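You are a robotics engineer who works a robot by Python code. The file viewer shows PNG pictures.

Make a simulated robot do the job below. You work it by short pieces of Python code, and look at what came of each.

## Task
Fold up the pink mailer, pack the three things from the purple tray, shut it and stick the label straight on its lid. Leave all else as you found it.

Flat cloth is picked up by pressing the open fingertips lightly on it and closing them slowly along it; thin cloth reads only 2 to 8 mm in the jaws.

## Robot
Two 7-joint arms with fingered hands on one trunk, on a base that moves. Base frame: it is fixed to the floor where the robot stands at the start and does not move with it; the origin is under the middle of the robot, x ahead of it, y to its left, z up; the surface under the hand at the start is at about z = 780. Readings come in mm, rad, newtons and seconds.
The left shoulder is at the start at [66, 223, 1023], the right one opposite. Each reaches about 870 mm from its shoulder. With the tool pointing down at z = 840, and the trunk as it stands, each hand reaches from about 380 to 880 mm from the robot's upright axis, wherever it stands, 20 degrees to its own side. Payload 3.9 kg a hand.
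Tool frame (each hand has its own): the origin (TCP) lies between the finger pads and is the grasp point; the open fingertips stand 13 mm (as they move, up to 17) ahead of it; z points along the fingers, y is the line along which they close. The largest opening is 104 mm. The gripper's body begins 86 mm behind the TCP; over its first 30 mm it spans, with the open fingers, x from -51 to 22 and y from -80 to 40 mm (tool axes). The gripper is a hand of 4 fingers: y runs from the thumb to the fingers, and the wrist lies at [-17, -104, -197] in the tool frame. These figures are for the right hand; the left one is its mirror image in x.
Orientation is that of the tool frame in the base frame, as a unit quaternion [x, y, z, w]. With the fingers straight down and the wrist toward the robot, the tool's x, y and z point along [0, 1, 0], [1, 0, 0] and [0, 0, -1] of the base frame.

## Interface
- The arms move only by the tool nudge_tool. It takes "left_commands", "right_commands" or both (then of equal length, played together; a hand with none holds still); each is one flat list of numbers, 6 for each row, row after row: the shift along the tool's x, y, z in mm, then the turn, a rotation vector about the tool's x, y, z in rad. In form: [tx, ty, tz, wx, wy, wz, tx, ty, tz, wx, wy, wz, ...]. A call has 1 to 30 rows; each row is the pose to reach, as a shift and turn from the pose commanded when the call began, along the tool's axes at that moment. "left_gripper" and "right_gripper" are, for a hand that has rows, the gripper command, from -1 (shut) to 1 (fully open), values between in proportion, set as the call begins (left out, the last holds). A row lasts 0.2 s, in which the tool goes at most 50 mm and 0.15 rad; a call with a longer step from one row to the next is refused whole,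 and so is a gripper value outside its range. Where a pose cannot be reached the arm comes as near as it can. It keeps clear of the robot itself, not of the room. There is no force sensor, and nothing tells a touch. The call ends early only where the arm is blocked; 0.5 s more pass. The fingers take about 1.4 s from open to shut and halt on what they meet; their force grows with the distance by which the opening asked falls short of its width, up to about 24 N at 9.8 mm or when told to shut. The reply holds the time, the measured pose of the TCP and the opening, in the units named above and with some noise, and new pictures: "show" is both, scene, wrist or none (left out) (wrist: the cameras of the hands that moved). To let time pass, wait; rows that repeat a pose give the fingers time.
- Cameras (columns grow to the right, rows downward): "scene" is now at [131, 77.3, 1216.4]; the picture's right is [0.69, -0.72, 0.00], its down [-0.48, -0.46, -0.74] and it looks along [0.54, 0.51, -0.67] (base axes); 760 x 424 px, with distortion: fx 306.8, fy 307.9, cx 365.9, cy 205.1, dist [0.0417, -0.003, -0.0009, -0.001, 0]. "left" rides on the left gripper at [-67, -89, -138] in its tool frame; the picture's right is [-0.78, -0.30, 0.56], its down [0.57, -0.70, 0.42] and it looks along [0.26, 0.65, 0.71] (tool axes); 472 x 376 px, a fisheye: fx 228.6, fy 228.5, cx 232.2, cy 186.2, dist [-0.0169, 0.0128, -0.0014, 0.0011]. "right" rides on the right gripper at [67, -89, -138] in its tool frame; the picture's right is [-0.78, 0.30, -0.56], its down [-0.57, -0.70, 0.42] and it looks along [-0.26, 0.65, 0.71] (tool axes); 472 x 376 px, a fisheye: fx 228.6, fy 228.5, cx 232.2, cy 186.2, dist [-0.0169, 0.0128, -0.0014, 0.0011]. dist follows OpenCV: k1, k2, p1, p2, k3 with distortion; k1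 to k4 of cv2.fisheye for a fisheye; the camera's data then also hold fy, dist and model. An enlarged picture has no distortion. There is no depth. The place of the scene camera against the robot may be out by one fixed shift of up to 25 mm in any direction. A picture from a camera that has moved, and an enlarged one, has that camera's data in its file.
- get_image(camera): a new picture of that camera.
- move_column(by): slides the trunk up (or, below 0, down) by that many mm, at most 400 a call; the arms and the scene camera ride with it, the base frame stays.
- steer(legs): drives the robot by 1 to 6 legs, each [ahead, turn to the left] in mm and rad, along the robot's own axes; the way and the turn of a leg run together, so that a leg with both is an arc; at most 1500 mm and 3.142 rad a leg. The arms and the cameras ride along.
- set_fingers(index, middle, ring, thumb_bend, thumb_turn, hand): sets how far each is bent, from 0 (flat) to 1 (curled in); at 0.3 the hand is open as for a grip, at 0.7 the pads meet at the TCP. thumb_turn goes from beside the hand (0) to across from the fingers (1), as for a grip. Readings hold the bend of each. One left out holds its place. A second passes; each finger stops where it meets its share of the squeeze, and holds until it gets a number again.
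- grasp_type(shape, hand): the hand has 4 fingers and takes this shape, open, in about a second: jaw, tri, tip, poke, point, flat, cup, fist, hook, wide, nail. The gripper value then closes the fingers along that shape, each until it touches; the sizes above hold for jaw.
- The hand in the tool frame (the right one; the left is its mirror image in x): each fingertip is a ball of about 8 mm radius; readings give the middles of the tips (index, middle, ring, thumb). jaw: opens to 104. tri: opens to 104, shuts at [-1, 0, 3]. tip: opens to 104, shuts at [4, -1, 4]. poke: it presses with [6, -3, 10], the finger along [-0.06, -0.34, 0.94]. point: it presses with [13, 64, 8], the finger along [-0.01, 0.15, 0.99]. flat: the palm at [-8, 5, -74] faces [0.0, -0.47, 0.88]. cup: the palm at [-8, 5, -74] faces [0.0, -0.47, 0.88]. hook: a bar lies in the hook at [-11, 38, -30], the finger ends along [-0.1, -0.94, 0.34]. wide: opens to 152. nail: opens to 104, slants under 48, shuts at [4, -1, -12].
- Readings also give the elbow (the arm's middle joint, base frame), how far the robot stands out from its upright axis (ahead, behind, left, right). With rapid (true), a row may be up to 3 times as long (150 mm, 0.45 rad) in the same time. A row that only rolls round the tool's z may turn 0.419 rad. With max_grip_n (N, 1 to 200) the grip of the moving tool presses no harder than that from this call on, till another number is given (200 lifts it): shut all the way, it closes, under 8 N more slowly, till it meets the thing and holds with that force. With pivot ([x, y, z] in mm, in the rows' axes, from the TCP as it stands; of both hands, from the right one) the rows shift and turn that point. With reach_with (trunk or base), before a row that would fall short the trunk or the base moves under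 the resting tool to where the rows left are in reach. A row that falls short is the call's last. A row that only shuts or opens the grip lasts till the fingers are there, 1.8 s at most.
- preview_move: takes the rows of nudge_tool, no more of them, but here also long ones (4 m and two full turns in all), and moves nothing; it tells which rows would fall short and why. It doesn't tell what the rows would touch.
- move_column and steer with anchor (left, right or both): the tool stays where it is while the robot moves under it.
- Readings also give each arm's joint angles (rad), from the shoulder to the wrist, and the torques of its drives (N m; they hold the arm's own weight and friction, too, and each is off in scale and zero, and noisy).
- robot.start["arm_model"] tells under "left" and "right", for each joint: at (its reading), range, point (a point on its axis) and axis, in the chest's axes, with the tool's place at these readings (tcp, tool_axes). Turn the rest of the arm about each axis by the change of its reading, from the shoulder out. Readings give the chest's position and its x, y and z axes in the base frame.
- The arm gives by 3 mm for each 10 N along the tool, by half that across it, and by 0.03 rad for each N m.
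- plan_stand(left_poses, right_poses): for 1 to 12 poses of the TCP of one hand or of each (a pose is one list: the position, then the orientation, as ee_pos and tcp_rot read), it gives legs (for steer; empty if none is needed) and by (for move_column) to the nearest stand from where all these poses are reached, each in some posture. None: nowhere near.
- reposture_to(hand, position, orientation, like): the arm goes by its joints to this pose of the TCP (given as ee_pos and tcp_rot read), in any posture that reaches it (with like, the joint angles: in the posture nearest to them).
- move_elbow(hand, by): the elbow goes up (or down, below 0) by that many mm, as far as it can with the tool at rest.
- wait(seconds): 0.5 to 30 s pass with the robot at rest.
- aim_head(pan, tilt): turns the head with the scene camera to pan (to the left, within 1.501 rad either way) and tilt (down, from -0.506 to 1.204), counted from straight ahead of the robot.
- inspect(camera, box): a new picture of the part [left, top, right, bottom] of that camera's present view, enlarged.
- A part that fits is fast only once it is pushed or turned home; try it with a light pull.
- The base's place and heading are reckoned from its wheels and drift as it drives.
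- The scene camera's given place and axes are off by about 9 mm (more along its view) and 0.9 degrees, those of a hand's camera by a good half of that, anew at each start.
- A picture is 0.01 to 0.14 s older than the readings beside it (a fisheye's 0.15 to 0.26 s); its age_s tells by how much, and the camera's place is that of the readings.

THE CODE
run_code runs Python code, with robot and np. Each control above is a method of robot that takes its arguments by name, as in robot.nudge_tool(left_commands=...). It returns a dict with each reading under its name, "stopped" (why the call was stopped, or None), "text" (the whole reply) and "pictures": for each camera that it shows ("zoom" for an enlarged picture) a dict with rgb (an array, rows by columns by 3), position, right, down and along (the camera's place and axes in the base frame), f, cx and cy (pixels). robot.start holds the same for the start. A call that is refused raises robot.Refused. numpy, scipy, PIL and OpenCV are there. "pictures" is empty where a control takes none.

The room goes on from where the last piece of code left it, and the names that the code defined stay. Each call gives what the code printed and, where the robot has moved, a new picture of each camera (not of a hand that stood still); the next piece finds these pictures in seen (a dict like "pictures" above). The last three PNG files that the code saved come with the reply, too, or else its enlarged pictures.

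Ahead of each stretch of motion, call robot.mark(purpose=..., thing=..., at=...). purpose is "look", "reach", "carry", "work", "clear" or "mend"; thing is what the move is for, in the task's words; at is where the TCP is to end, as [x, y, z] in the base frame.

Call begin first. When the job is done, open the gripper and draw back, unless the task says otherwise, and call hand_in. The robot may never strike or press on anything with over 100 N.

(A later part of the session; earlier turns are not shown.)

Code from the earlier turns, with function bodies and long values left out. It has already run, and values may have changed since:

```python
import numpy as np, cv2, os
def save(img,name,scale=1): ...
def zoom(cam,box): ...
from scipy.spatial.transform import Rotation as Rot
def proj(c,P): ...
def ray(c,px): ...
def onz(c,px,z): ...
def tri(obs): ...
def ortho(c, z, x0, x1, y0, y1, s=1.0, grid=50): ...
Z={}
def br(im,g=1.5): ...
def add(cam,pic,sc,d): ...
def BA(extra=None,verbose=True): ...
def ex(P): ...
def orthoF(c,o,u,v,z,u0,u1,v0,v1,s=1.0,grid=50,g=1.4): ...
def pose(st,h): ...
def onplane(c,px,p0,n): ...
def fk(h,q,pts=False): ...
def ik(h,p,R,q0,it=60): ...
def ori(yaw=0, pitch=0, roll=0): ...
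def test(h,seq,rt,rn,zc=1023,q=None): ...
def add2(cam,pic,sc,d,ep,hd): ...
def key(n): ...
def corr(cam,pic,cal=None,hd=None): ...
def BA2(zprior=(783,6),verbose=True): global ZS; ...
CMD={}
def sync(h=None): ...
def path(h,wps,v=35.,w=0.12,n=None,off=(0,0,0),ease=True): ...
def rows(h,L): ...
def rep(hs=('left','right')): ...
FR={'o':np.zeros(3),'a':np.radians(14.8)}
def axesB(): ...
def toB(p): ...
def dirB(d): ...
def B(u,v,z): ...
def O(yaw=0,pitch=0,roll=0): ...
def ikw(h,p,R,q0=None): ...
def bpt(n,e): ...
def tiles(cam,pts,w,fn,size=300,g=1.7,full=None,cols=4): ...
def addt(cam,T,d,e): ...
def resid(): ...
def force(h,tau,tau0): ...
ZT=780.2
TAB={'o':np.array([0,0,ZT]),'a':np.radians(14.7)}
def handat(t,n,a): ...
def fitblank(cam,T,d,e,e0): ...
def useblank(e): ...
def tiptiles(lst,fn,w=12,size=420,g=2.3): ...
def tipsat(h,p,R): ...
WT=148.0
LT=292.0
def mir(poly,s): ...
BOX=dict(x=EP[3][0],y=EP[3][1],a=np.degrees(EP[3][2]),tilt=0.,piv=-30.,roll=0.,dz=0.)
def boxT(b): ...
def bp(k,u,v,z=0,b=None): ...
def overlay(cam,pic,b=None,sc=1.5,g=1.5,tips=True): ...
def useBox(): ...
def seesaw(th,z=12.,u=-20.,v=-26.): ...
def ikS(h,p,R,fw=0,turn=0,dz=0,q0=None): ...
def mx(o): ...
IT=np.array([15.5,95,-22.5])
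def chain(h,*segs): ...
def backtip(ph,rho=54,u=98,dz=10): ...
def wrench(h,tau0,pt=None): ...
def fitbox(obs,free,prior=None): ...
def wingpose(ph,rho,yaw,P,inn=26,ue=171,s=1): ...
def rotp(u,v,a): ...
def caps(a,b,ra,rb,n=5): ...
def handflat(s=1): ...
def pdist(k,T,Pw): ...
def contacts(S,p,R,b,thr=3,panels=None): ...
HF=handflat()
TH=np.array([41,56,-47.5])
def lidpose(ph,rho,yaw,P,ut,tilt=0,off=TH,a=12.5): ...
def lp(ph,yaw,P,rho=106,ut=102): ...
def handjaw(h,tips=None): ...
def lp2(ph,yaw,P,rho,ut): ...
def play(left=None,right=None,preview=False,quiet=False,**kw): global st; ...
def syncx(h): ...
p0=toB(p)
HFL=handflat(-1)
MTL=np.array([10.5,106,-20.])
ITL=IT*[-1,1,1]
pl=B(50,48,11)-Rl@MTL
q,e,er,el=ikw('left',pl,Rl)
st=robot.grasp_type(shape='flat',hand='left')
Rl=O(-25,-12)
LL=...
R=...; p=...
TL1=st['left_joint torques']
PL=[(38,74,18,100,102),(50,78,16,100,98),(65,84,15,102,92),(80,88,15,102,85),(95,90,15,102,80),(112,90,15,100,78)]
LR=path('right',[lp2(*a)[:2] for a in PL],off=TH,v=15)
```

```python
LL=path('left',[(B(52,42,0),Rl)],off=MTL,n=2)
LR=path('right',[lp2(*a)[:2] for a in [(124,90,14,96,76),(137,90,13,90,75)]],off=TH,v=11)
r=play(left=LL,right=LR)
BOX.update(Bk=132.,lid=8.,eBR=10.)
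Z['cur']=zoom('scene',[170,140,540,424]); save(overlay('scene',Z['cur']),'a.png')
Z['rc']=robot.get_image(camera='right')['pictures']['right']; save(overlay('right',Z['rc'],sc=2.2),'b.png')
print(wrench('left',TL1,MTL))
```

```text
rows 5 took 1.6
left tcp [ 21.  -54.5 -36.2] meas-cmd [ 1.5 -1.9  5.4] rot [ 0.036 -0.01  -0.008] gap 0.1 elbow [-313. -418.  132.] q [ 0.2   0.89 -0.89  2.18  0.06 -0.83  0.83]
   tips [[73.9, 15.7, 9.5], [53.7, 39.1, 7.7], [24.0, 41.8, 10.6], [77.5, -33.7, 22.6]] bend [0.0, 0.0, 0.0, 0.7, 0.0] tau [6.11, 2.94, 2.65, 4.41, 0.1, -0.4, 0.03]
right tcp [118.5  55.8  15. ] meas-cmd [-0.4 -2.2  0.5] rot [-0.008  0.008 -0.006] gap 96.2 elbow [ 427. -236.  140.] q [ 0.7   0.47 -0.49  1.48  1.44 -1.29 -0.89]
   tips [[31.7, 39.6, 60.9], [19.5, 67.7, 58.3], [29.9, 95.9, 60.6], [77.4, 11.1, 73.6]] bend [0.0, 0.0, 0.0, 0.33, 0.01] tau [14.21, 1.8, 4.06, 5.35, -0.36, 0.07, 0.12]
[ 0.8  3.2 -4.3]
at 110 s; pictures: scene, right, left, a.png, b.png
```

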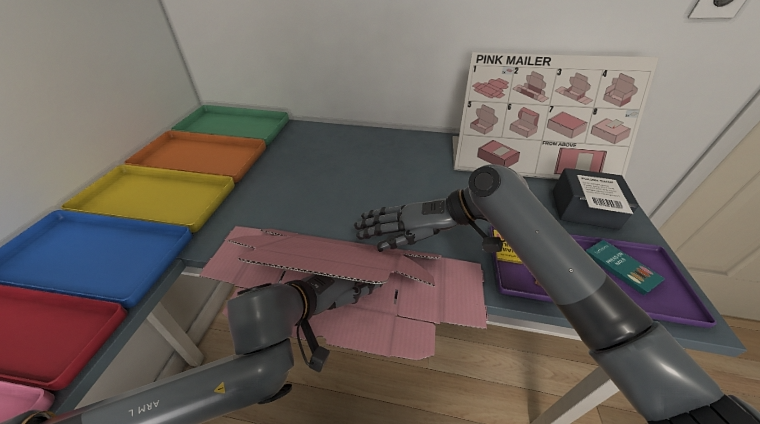

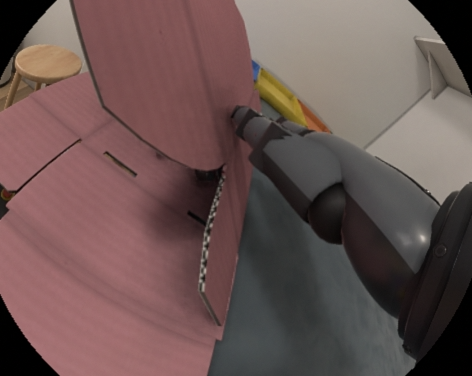

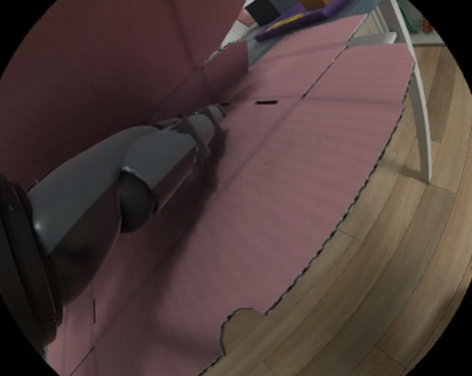

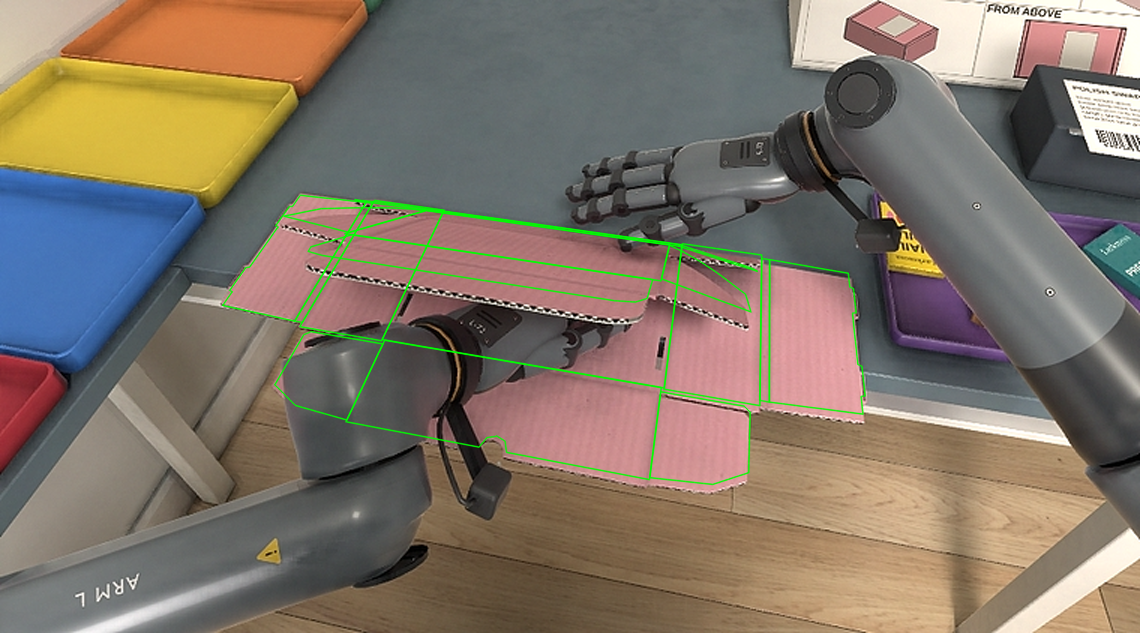

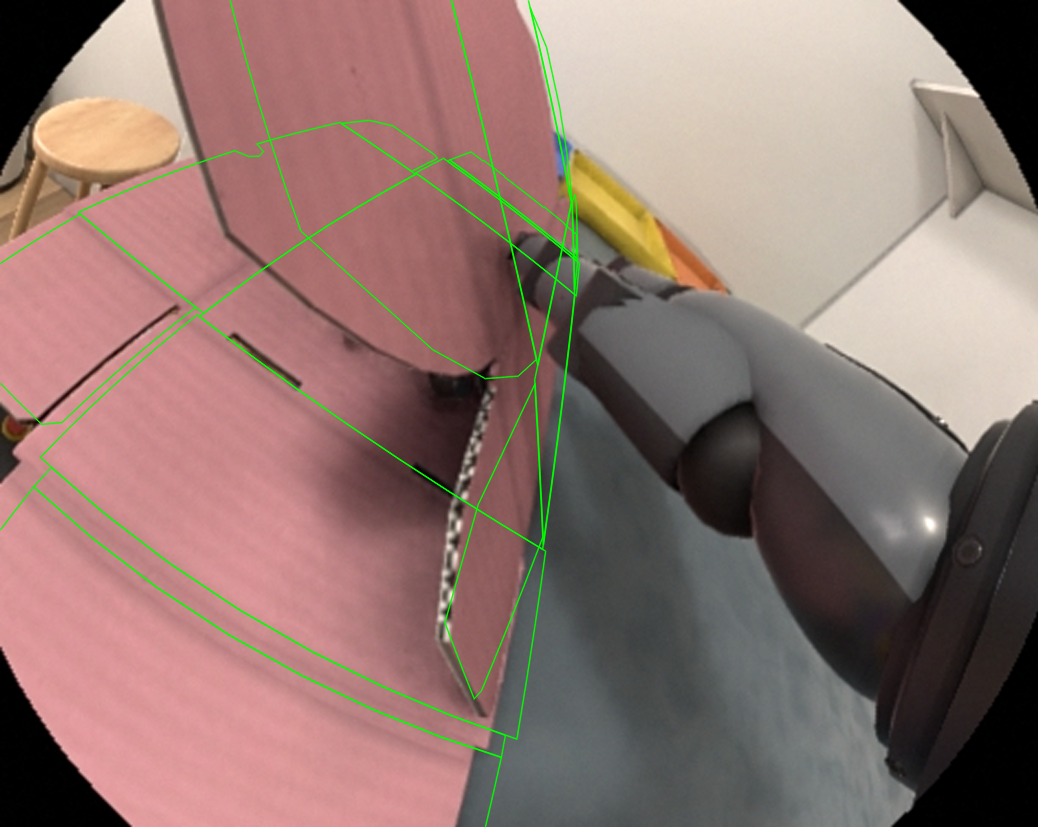

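```python
BOX.update(Bk=137.,lid=7.)
LL=path('left',[(B(46,30,14),O(-26,-12)),(B(5,0,17),O(-33,-12)),(B(-110,-25,22),O(-42,-12)),(B(-225,-25,42),O(-45,-8))],off=MTL,v=32)
q=None
for p,R in LL:
    q,e,er,el=ikw('left',p,R,q); print(np.round(toB(p+R@MTL)),round(q[3],2),np.round(toB(el)),contacts(HFL,p,R,BOX,4,['Bk','lid','tuck','eBL','wL']))
r=play(left=LL,preview=True)
print(st['right_fingertips'],st['right_bend'])
```

```text
[45. 29. 14.] 2.24 [-326. -419.  146.] {('wrist', 'tuck'): (-9.5, [-67, 368, 48])}
[31. 15. 16.] 2.28 [-349. -428.  176.] {('wrist', 'tuck'): (-3.9, [-93, 375, 51])}
[ 9.  2. 17.] 2.31 [-372. -433.  225.] {}
[-15.  -8.  18.] 2.3 [-385. -435.  273.] {}
[-42. -15.  19.] 2.26 [-390. -440.  311.] {}
[-72. -21.  20.] 2.18 [-391. -450.  334.] {}
[-101.  -24.   21.] 2.09 [-392. -464.  340.] {}
[-130.  -26.   24.] 2.04 [-391. -471.  350.] {}
[-157.  -27.   28.] 1.99 [-389. -473.  364.] {}
[-182.  -27.   33.] 1.94 [-388. -473.  375.] {}
[-205.  -27.   37.] 1.88 [-386. -472.  382.] {}
[-225.  -25.   42.] 1.82 [-386. -471.  384.] {}
12 rows; every row is in reach
[[17.1, 95.0, -24.3], [-10.9, 106.5, -19.1], [-39.2, 97.1, -24.0], [45.4, 53.3, -47.1]] [0.0, 0.0, 0.0, 0.33, 0.01]
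at 110 s; pictures: scene
```

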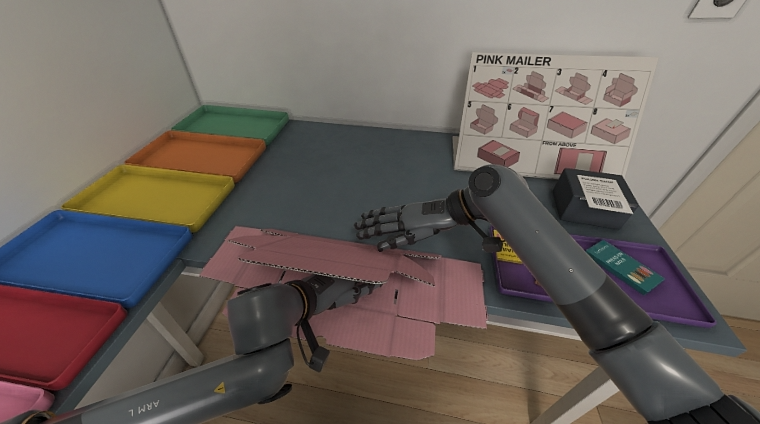

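```python
robot.mark(purpose='clear',thing='pink mailer',at=list(np.round(LL[-1][0])))
r=play(left=LL)
Z['cur']=zoom('scene',[170,140,540,424]); save(overlay('scene',Z['cur']),'a.png')
```

```text
rows 12 took 3.2
left tcp [-289.  -106.4    6.8] meas-cmd [ 0.9 -1.7 -0.6] rot [0.001 0.002 0.001] gap 95.6 elbow [-383. -463.  395.] q [ 0.85  1.89 -1.66  1.86 -0.04  0.52  1.19]
   tips [[-212.6, -54.7, 43.2], [-225.4, -27.5, 40.1], [-250.9, -13.3, 43.8], [-224.6, -101.1, 60.9]] bend [0.0, 0.0, 0.0, 0.7, 0.0] tau [8.67, 8.22, 5.18, -0.69, 0.66, 0.21, 0.05]
at 114 s; pictures: scene, left, a.png
```

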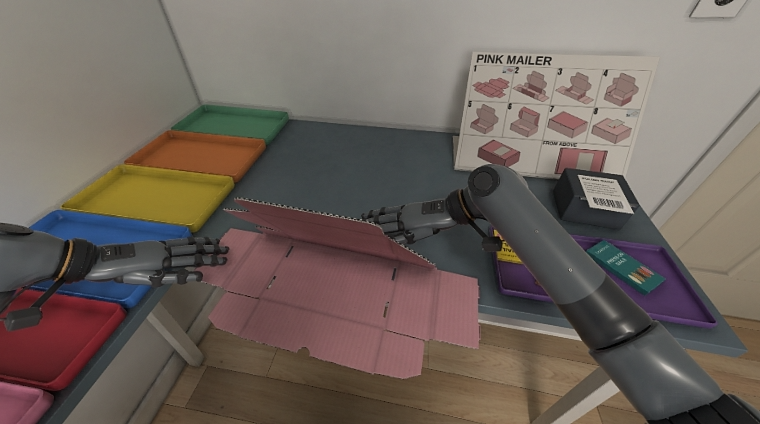

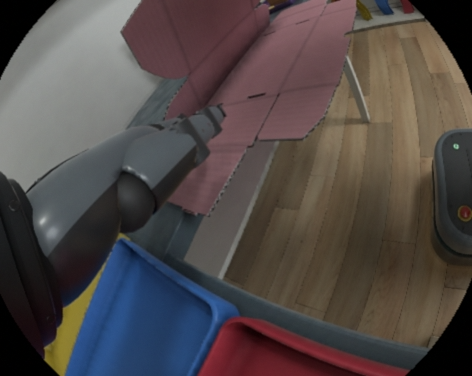

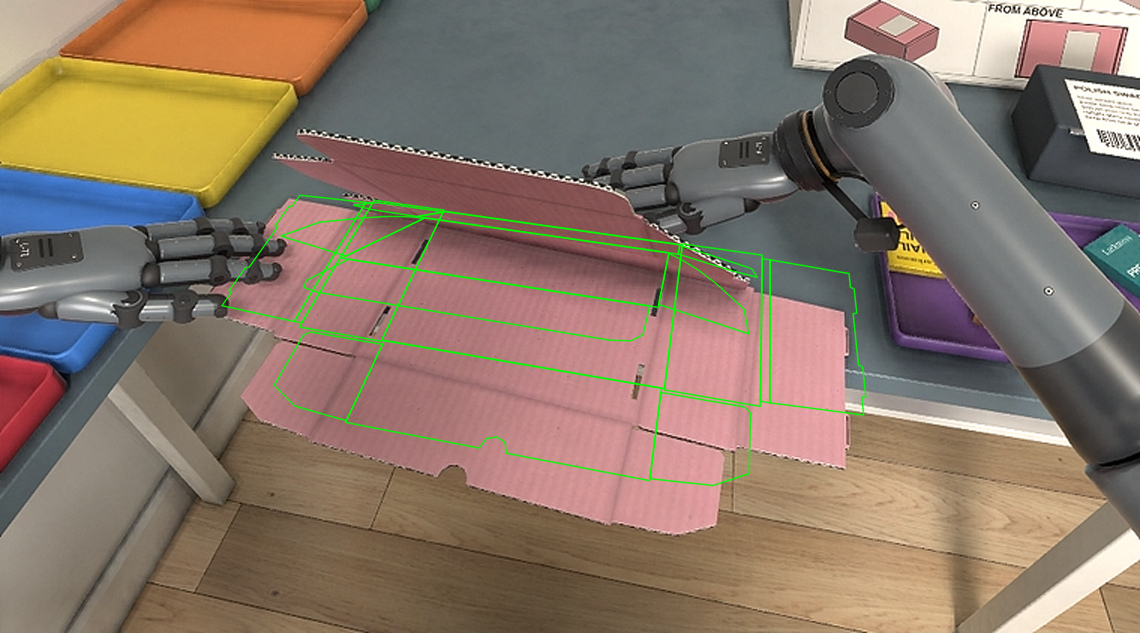

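```python
Z['lc']=zoom('left',[105,0,385,230]); save(br(Z['lc']['rgb']),'b.png',2)
Z['rc']=robot.get_image(camera='right')['pictures']['right']; save(br(Z['rc']['rgb']),'c.png',2.2)
BOX.update(Bk=115.,lid=3.,piv=0.)
fitbox([('scene',Z['cur'],1.5,{('floor',111.6,39.2):(656,301),('floor',111.6,-39.2):(638,381),('floor',-111.6,39.2):(420,251),('floor',-111.6,-39.2):(381,320),('iR',268.9,-67.8):(845,466),('iR',268.9,68.6):(843,310),('F',0,-136):(454,465),('eFL',-184.6,-128.4):(241,398),('eFR',184.6,-128.4):(716,525),('wL',-171,263.5):(273,157),('wR',171,263.5):(748,283),('iL',-268.9,68.6):(289,200)})],['x','y','a','tilt','Bk'])
save(overlay('scene',Z['cur']),'a.png')
rep(['right'])
```

```text
{'x': 219.4, 'y': 427.2, 'a': 10.2, 'tilt': 0.1, 'Bk': 119.6} origin in frame [-11.3 -25.9] rms 2.17
right tcp [118.3  57.7  13.6] meas-cmd [-0.6 -0.3 -0.9] rot [-0.007  0.002 -0.007] gap 96.2 elbow [ 425. -238.  141.] q [ 0.7   0.47 -0.5   1.48  1.43 -1.29 -0.88]
   tips [[31.2, 41.5, 58.9], [19.0, 69.6, 56.3], [29.4, 97.8, 58.7], [74.1, 17.3, 72.4]] bend [0.0, 0.0, 0.0, 0.33, 0.0] tau [15.03, 2.94, 5.04, 5.59, -0.37, 0.19, 0.09]
at 114 s; pictures: b.png, c.png, a.png
```

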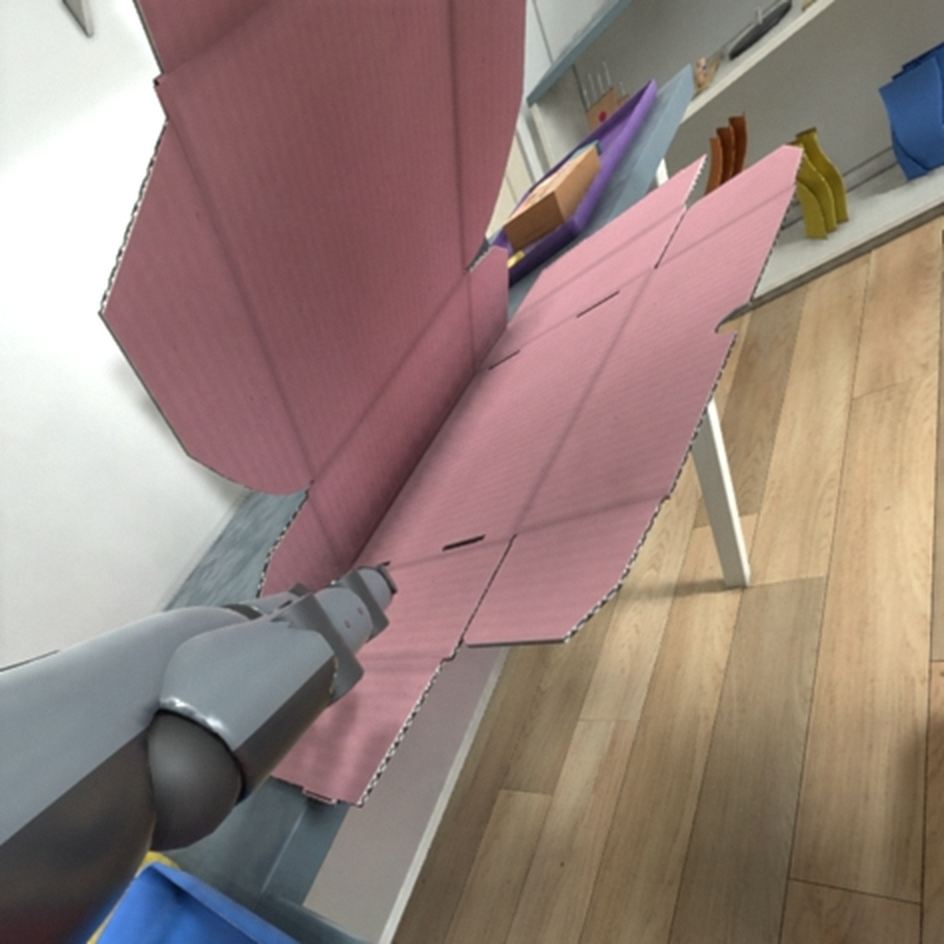

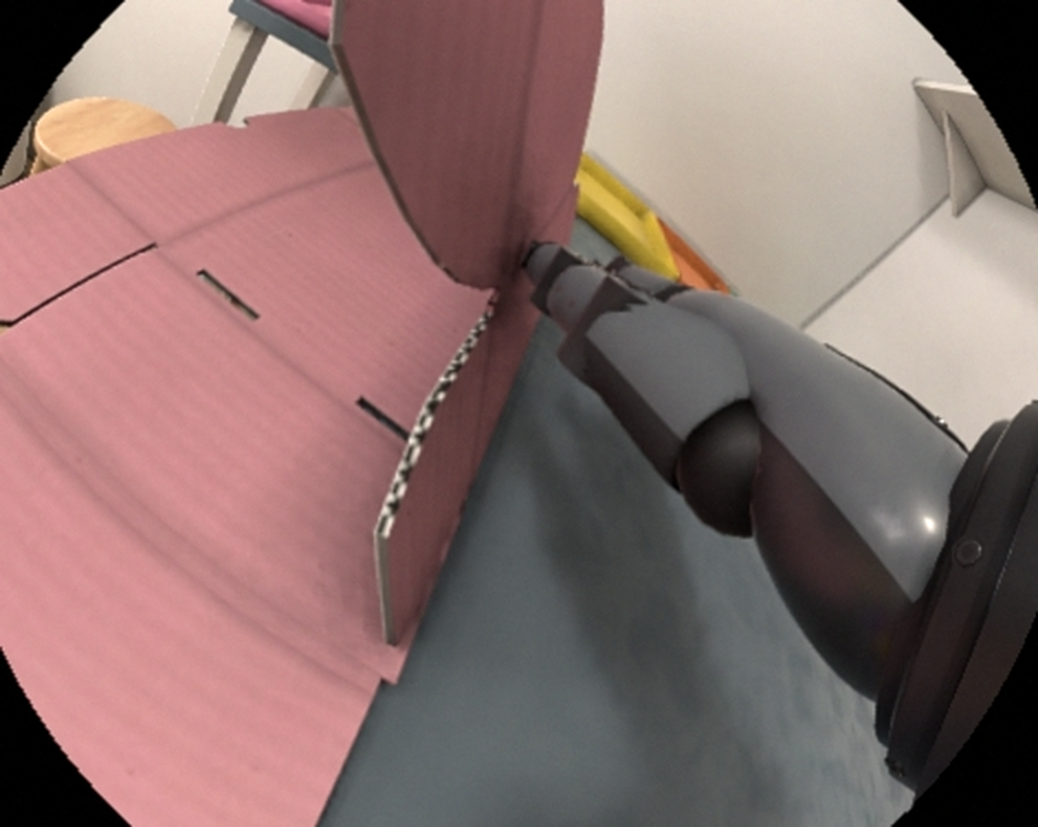

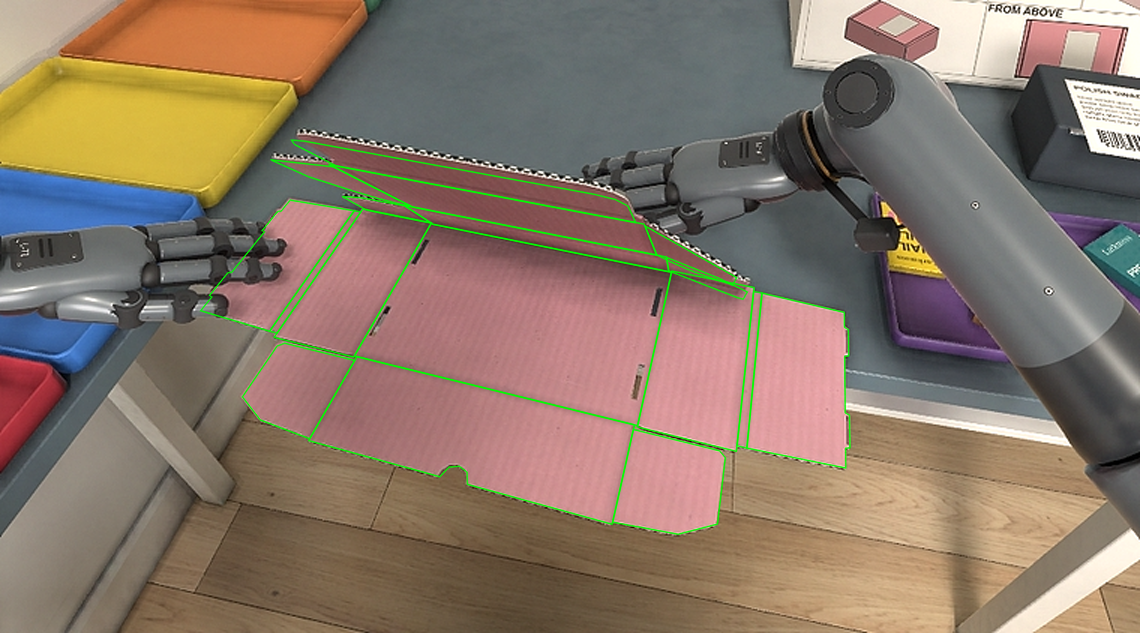

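```python
useBox(); BOX.update(piv=-7.,tilt=0.)
Rk,tk=boxT(BOX)['Bk']; p,R=pose(st,'right'); print(Rk.T@(p+R@TH-tk),toB(CMD['left'][0]+CMD['left'][1]@MTL))
Rl=O(-42,-10)
LL=path('left',[(B(-224,28,28),Rl),(B(-226,36,15),Rl),(B(-226,36,1),Rl)],off=MTL,v=16)
robot.mark(purpose='work',thing='pink mailer: back wall',at=list(np.round(B(125,30,-25))))
r=play(left=LL)
PL=[(130,93,13,76,84),(142,93,12,75,84),(155,93,11,75,84)]
LR=path('right',[lp2(*a)[:2] for a in PL],off=TH,v=10)
for p,R in LR: print(np.round(toB(p+R@TH)),np.round(toB(p+R@IT)))
r=play(right=LR); rep(['left'])
BOX.update(Bk=155.,lid=1.,eBR=5.)
Z['cur']=zoom('scene',[170,140,540,424]); save(overlay('scene',Z['cur']),'a.png')
Z['rc']=robot.get_image(camera='right')['pictures']['right']; save(overlay('right',Z['rc'],sc=2.2),'b.png')
```

```text
[ 82.528 147.653 -12.507] [-213.266  -13.193   42.   ]
rows 6 took 1.7
left tcp [-285.9  -47.2  -35. ] meas-cmd [-0.1 -1.2  2.1] rot [ 0.018 -0.012 -0.001] gap 0.0 elbow [-349. -412.  349.] q [ 0.8   1.66 -1.61  1.6   0.08  0.58  1.09]
   tips [[-213.4, 7.2, 8.3], [-225.7, 35.5, 7.3], [-253.7, 46.4, 8.8], [-224.0, -41.1, 21.7]] bend [0.0, 0.0, 0.0, 0.7, 0.0] tau [7.85, 8.1, 3.67, -0.79, -0.07, -0.19, 0.08]
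[84. 41. 72.] [39. 64. 56.]
[84. 33. 68.] [39. 56. 52.]
[84. 26. 61.] [39. 49. 45.]
[84. 19. 55.] [40. 42. 39.]
[84. 14. 50.] [40. 37. 33.]
rows 5 took 1.5
right tcp [126.8  57.7  -0.7] meas-cmd [-0.9  0.7  6.4] rot [-0.016  0.019 -0.006] gap 96.2 elbow [ 466. -200.  125.] q [ 0.6   0.5  -0.52  1.64  1.38 -1.26 -0.81]
   tips [[39.9, 37.2, 43.2], [26.2, 64.5, 40.2], [35.1, 93.3, 42.6], [83.1, 17.2, 56.7]] bend [0.0, 0.0, 0.0, 0.33, 0.0] tau [9.53, 2.41, 1.78, 4.13, -0.66, -0.75, -0.46]
left tcp [-284.1  -46.2  -33.9] meas-cmd [ 1.7 -0.2  3.2] rot [ 0.024 -0.017 -0.001] gap 0.0 elbow [-349. -413.  347.] q [ 0.79  1.66 -1.6   1.6   0.09  0.58  1.08]
   tips [[-213.1, 8.6, 7.3], [-224.0, 35.8, 8.3], [-253.2, 46.7, 8.4], [-222.4, -40.5, 23.1]] bend [0.0, 0.0, 0.0, 0.7, 0.0] tau [7.03, 7.95, 2.65, -2.2, -0.62, -0.37, 0.05]
at 119 s; pictures: scene, right, left, a.png, b.png
```

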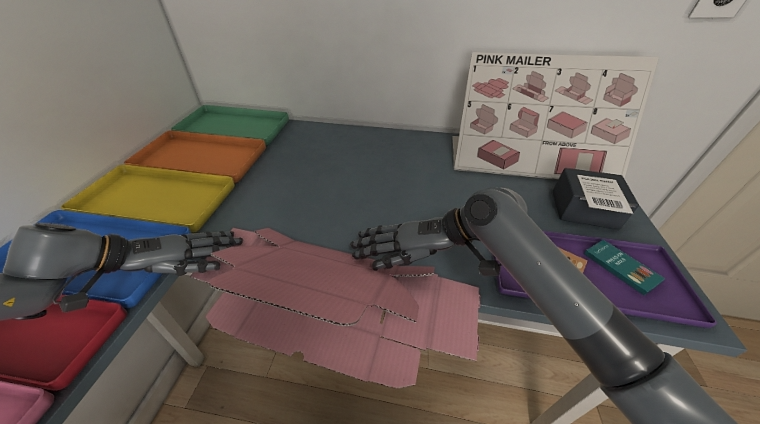

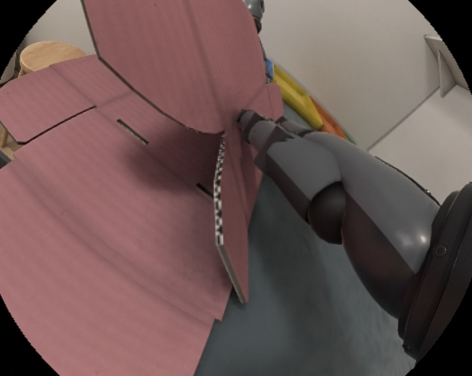

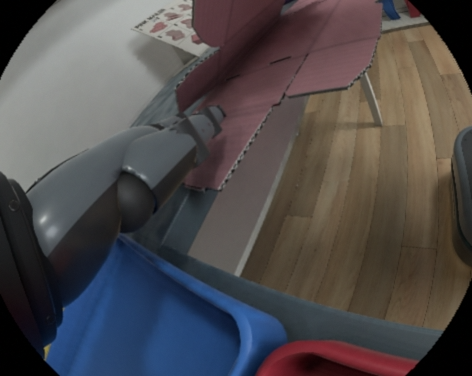

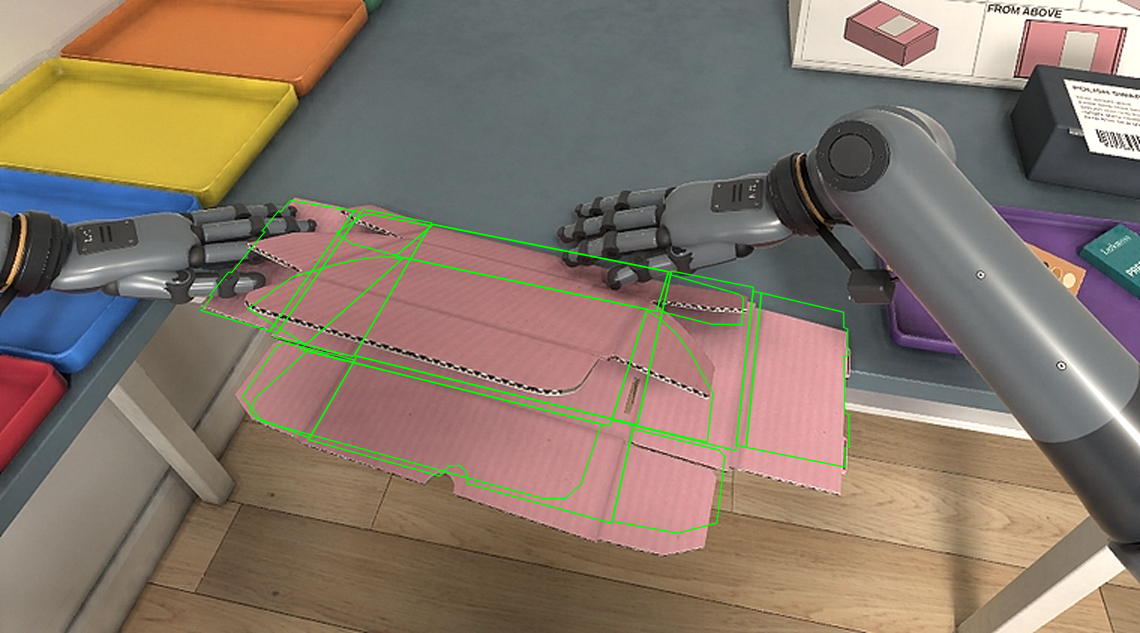

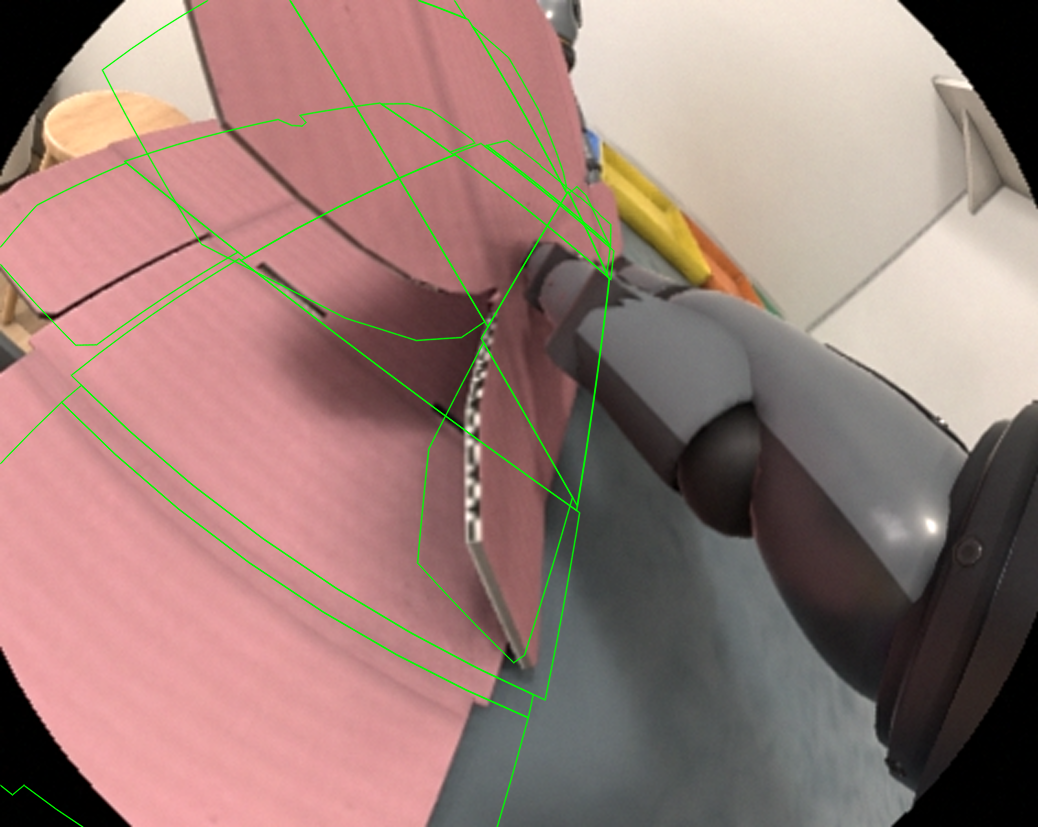

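```python
Z['lc']=zoom('left',[160,0,340,160]); save(br(Z['lc']['rgb']),'b.png',2)
Z['rz']=zoom('right',[170,170,300,330]); save(br(Z['rz']['rgb'],2),'c.png',2)
BOX.update(Bk=140.,lid=0.,eBR=-3.,wR=12.)
fitbox([('scene',Z['cur'],1.5,{('floor',111.6,-39.2):(633,395),('iR',268.9,-67.8):(841,492),('iR',268.9,68.6):(846,331),('F',0,-136):(443,474),('eFL',-184.6,-128.4):(235,394),('eFR',184.6,-128.4):(704,547),('wL',-171,263.5):(249,244),('wR',171,263.5):(707,396),('lid',107.8,LT):(606,356),('iL',-268.9,68.6):(293,199),('eBR',184.6,130):(745,312),('eBL',-184.6,130):(343,213)}),
('right',Z['rc'],2.2,{('eBR',184.6,130):(468,541),('eBR',184.6,83):(513,655),('wR',171,212):(220,123),('oR',191.8,75.8):(486,704),('floor',111.6,-39.2):(292,290)})],['x','y','a','tilt','Bk','lid','eBR','eBL','wR'])
save(overlay('scene',Z['cur']),'a.png')
print(contacts(HF,*pose(st,'right'),BOX,4))
```

```text
{'x': 211.0, 'y': 425.8, 'a': 7.7, 'tilt': -0.9, 'Bk': 144.2, 'lid': -5.0, 'eBR': -7.6, 'eBL': -8.2, 'wR': 17.4} origin in frame [-0.1 -8.5] rms 1.38
{}
at 119 s; pictures: b.png, c.png, a.png
```

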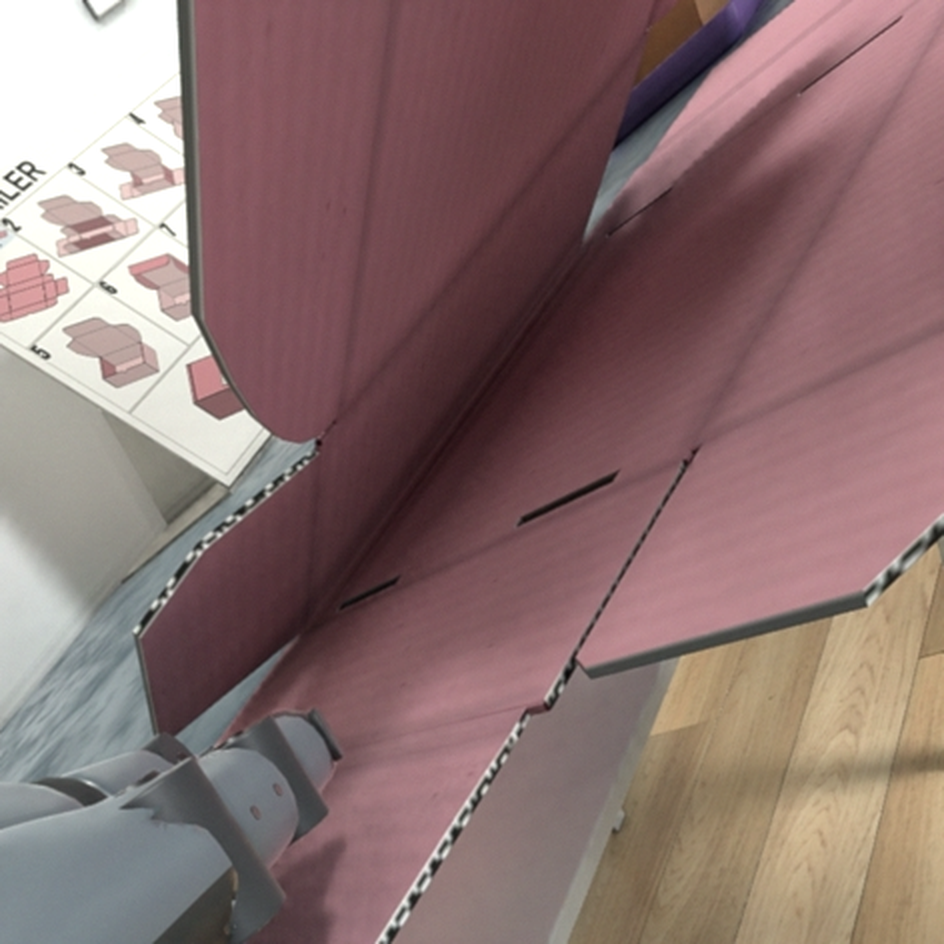

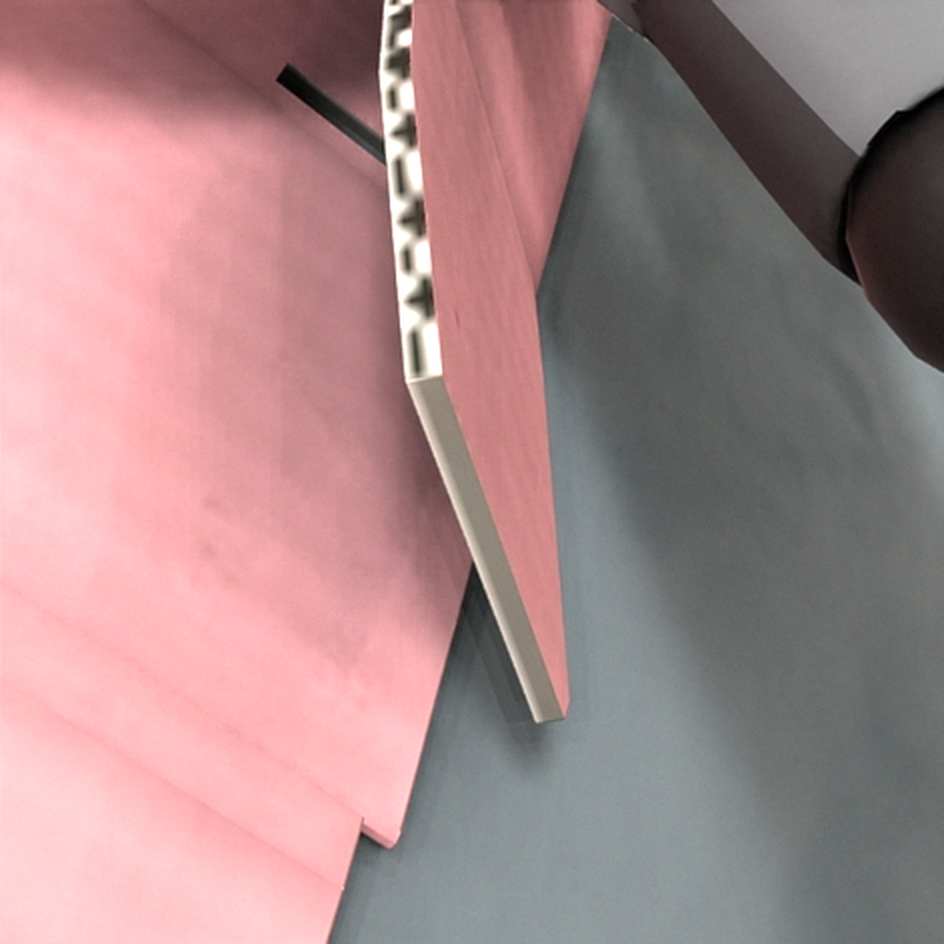

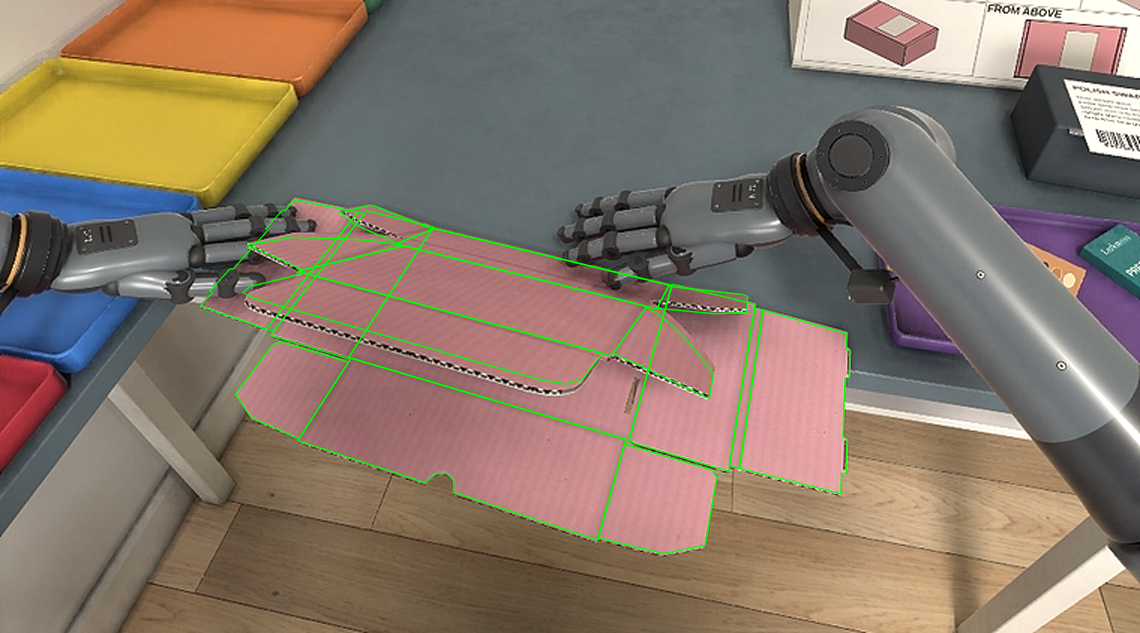

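```python
BOX.update(tilt=0.,Bk=139.,lid=0.); useBox()
PL=[(125,95,13,80,86),(105,95,15,88,88),(85,93,15,95,95),(65,88,16,98,105),(45,82,17,100,115)]
LR=path('right',[lp2(*a)[:2] for a in PL],off=TH,v=22)
robot.mark(purpose='clear',thing='pink mailer: back wall',at=list(np.round(LR[-1][0])))
r=play(right=LR)
BOX.update(Bk=68.,lid=0.,eBR=10.,eBL=0.)
Z['cur']=zoom('scene',[170,80,540,424]); save(overlay('scene',Z['cur']),'a.png')
Z['rc']=robot.get_image(camera='right')['pictures']['right']; save(overlay('right',Z['rc'],sc=2.2),'b.png')
```

```text
rows 9 took 5.6
right tcp [160.1 188.2   2.7] meas-cmd [ 0.1 -0.8 -0.3] rot [-0.002 -0.008  0.002] gap 96.2 elbow [ 453. -144.  154.] q [ 0.74  0.46 -0.41  1.25  1.42 -1.17 -0.93]
   tips [[74.4, 182.8, 53.1], [65.9, 212.3, 51.3], [80.1, 238.9, 53.3], [114.4, 153.0, 62.9]] bend [0.0, 0.0, 0.0, 0.7, 0.01] tau [17.62, 3.68, 5.25, 6.26, 0.1, 0.62, 0.15]
at 122 s; pictures: scene, right, a.png, b.png
```

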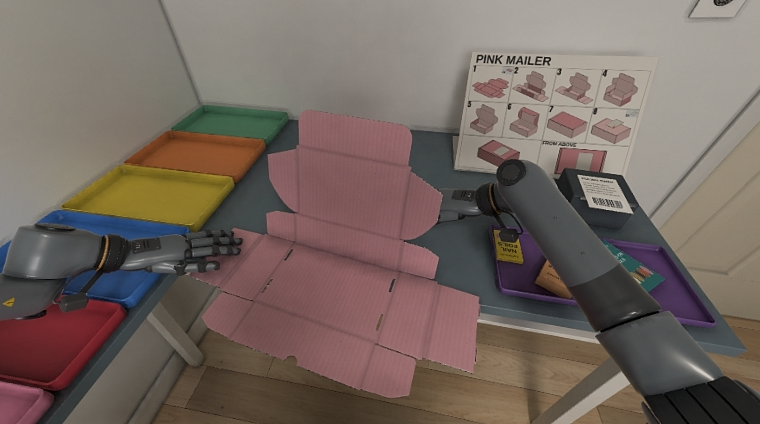

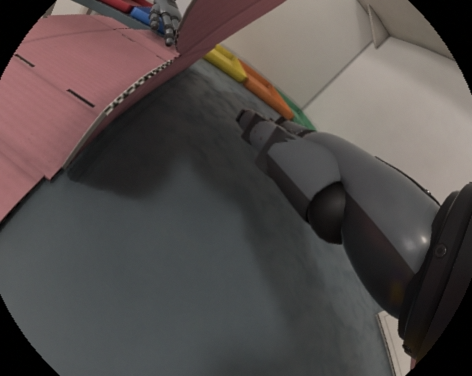

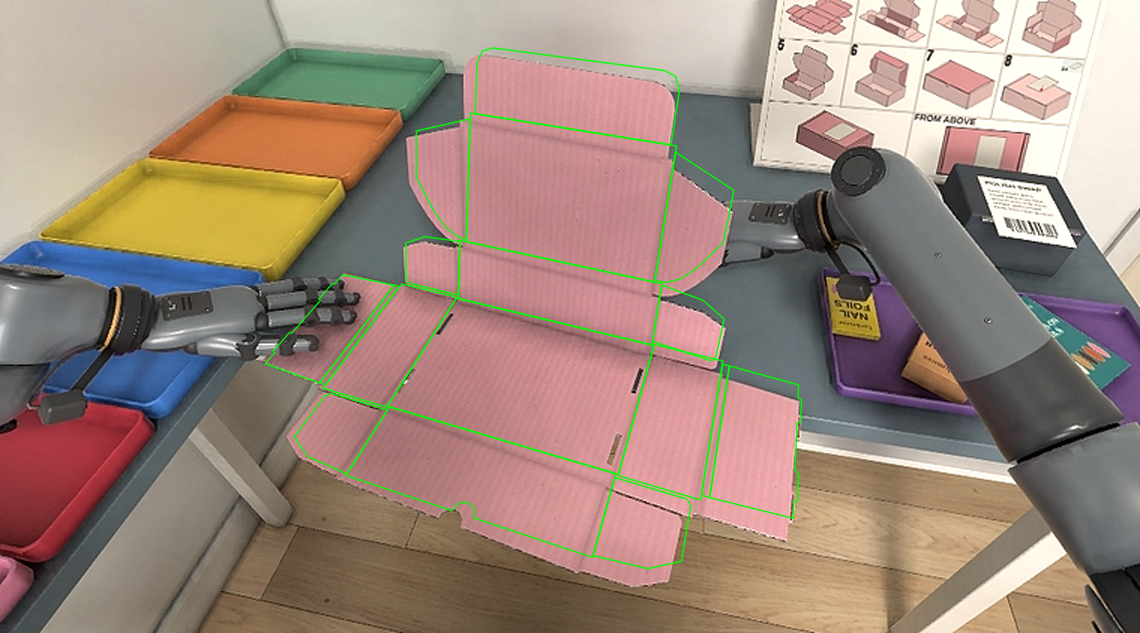

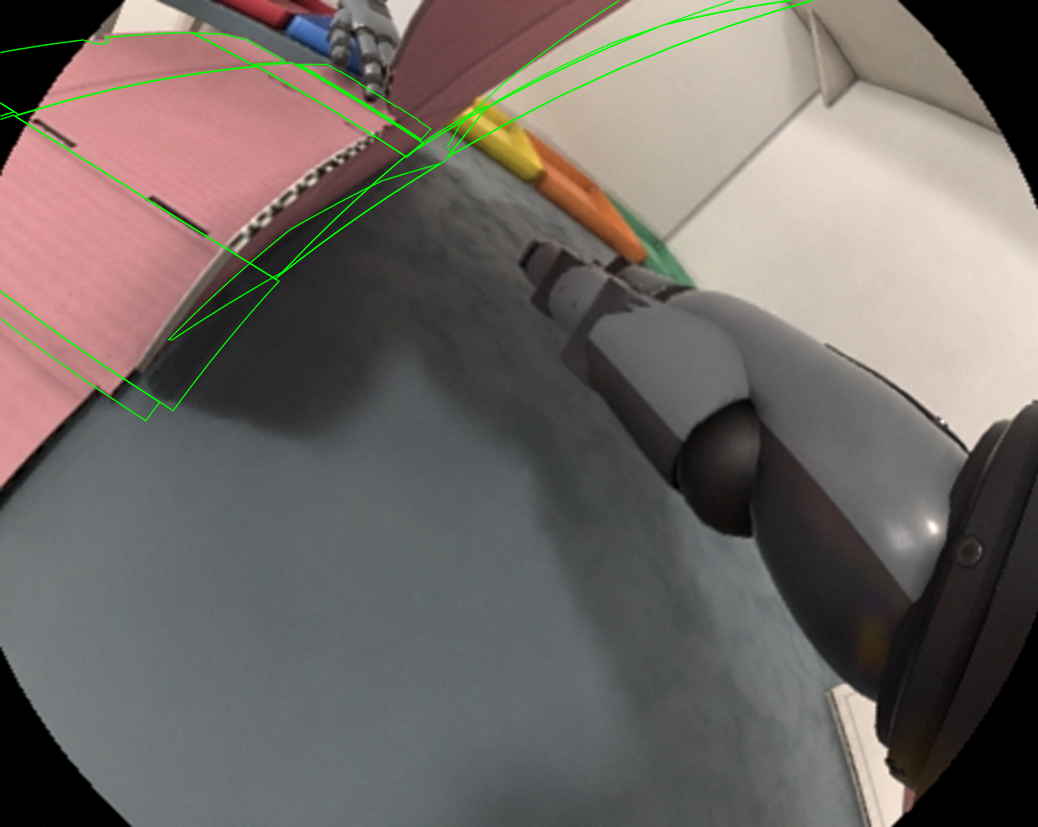

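```python
Z['lc']=zoom('left',[110,0,400,230]); save(br(Z['lc']['rgb']),'b.png',2)
fitbox([('scene',Z['cur'],1.5,{('floor',111.6,-39.2):(615,449),('floor',111.6,39.2):(637,381),('floor',-111.6,39.2):(444,324),('iR',268.9,-67.8):(786,540),('iR',268.9,68.6):(799,400),('F',0,-136):(455,511),('eFL',-184.6,-128.4):(286,437),('eFR',184.6,-128.4):(668,581),('wL',-171,263.5):(406,138),('wR',171,263.5):(729,207),('lid',107.8,LT):(672,159),('lid',-107.8,LT):(462,121),('eBR',184.6,130):(723,331),('Bk',107.8,WT):(654,295)}),
('right',Z['rc'],2.2,{('eBR',184.6,130):(220,252),('floor',111.6,39.2):(179,216)})],['x','y','a','Bk','lid','eBR','wR'])
save(overlay('scene',Z['cur']),'a.png'); FR.update(TAB); print(toB([BOX['x'],BOX['y'],ZT])); useBox()
```

```text
{'x': 200.9, 'y': 426.1, 'a': 5.6, 'Bk': 74.0, 'lid': -1.0, 'eBR': 0.8, 'wR': 20.5} origin in frame [-1.6 -9.9] rms 1.37
[-361.177  302.457    0.   ]
at 122 s; pictures: b.png, a.png
```

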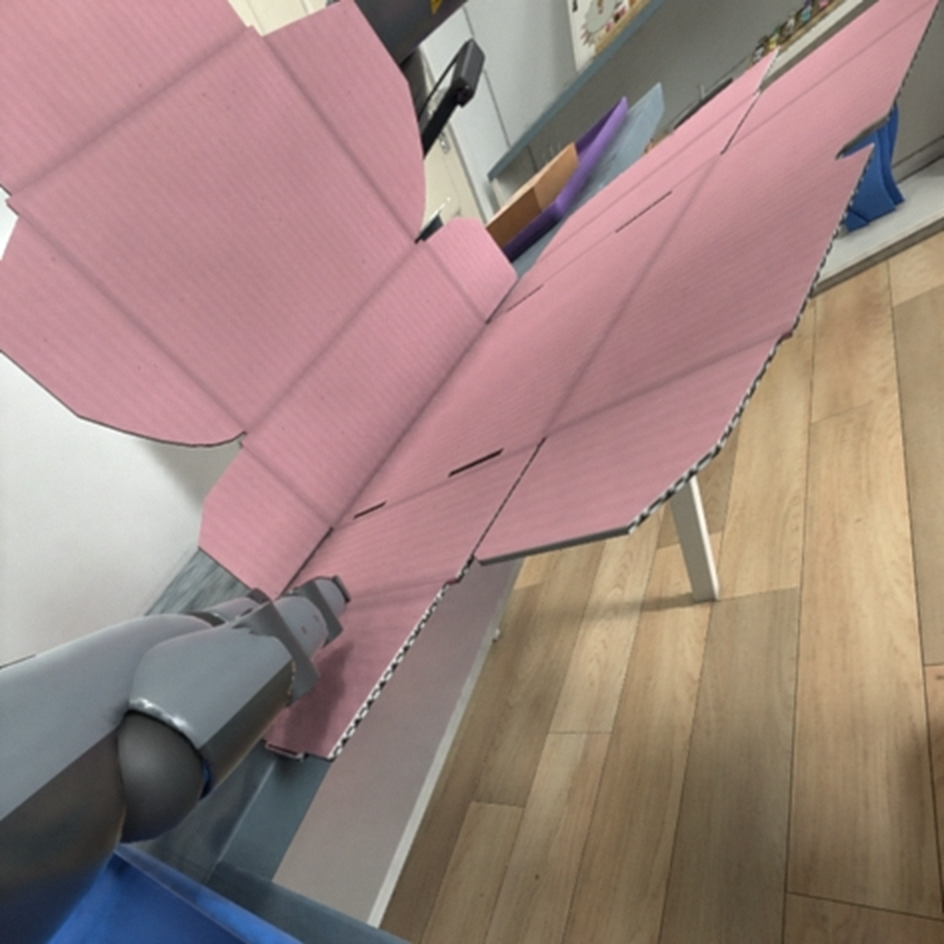

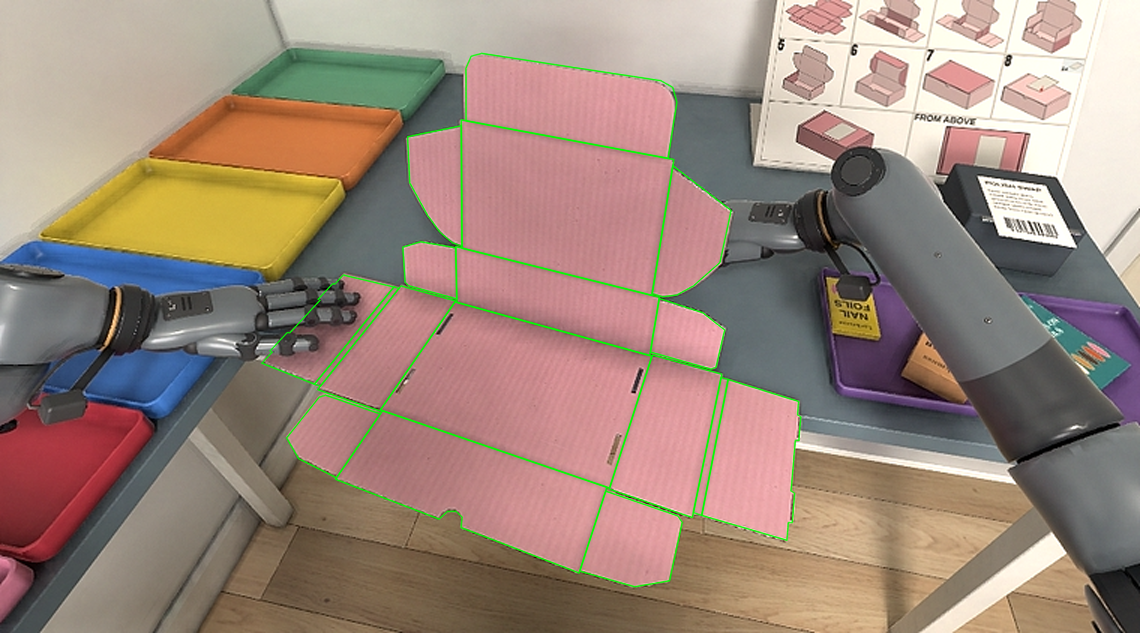

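```python
RT=np.array([-38.5,97,-23.5]); BOX.update(wR=16.,eBR=1.,lid=0.)
piv=toB(CMD['left'][0]+CMD['left'][1]@MTL)[:2]+[-4,-5]; print(piv,toB(CMD['right'][0]+CMD['right'][1]@RT))
Rp=O(66,-8)
LR=chain('right',([(B(170,215,60),O(80,-14)),(B(225,150,62),O(76,-10)),(B(220,70,55),O(70,-8)),(B(160,38,32),Rp),(B(100,50,16),Rp),(B(96,66,15),Rp)],dict(off=RT,v=36)),([(B(*rotp(95,68.6,a),15),O(66+a*0.5,-8)) for a in [1,5,9.2]],dict(off=RT,v=11)))
for i,(p,R) in enumerate(LR[:-5]):
    c=contacts(HF,p,R,BOX,6,['Bk','lid','eBR','wR']); c={k:v for k,v in c.items() if k[1]!='table'}
    if c: print(i,np.round(toB(p+R@RT)),c)
r=play(right=LR,preview=True)
```

```text
[-231.451   31.548] [ 73.028 251.689  53.814]
14 [96. 66. 15.] {('ring', 'Bk'): (2.8, [96, 84, 11])}
15 [94. 73. 15.] {('ring', 'Bk'): (-4.3, [94, 86, 4])}
21 rows; every row is in reach
at 122 s; pictures: scene
```

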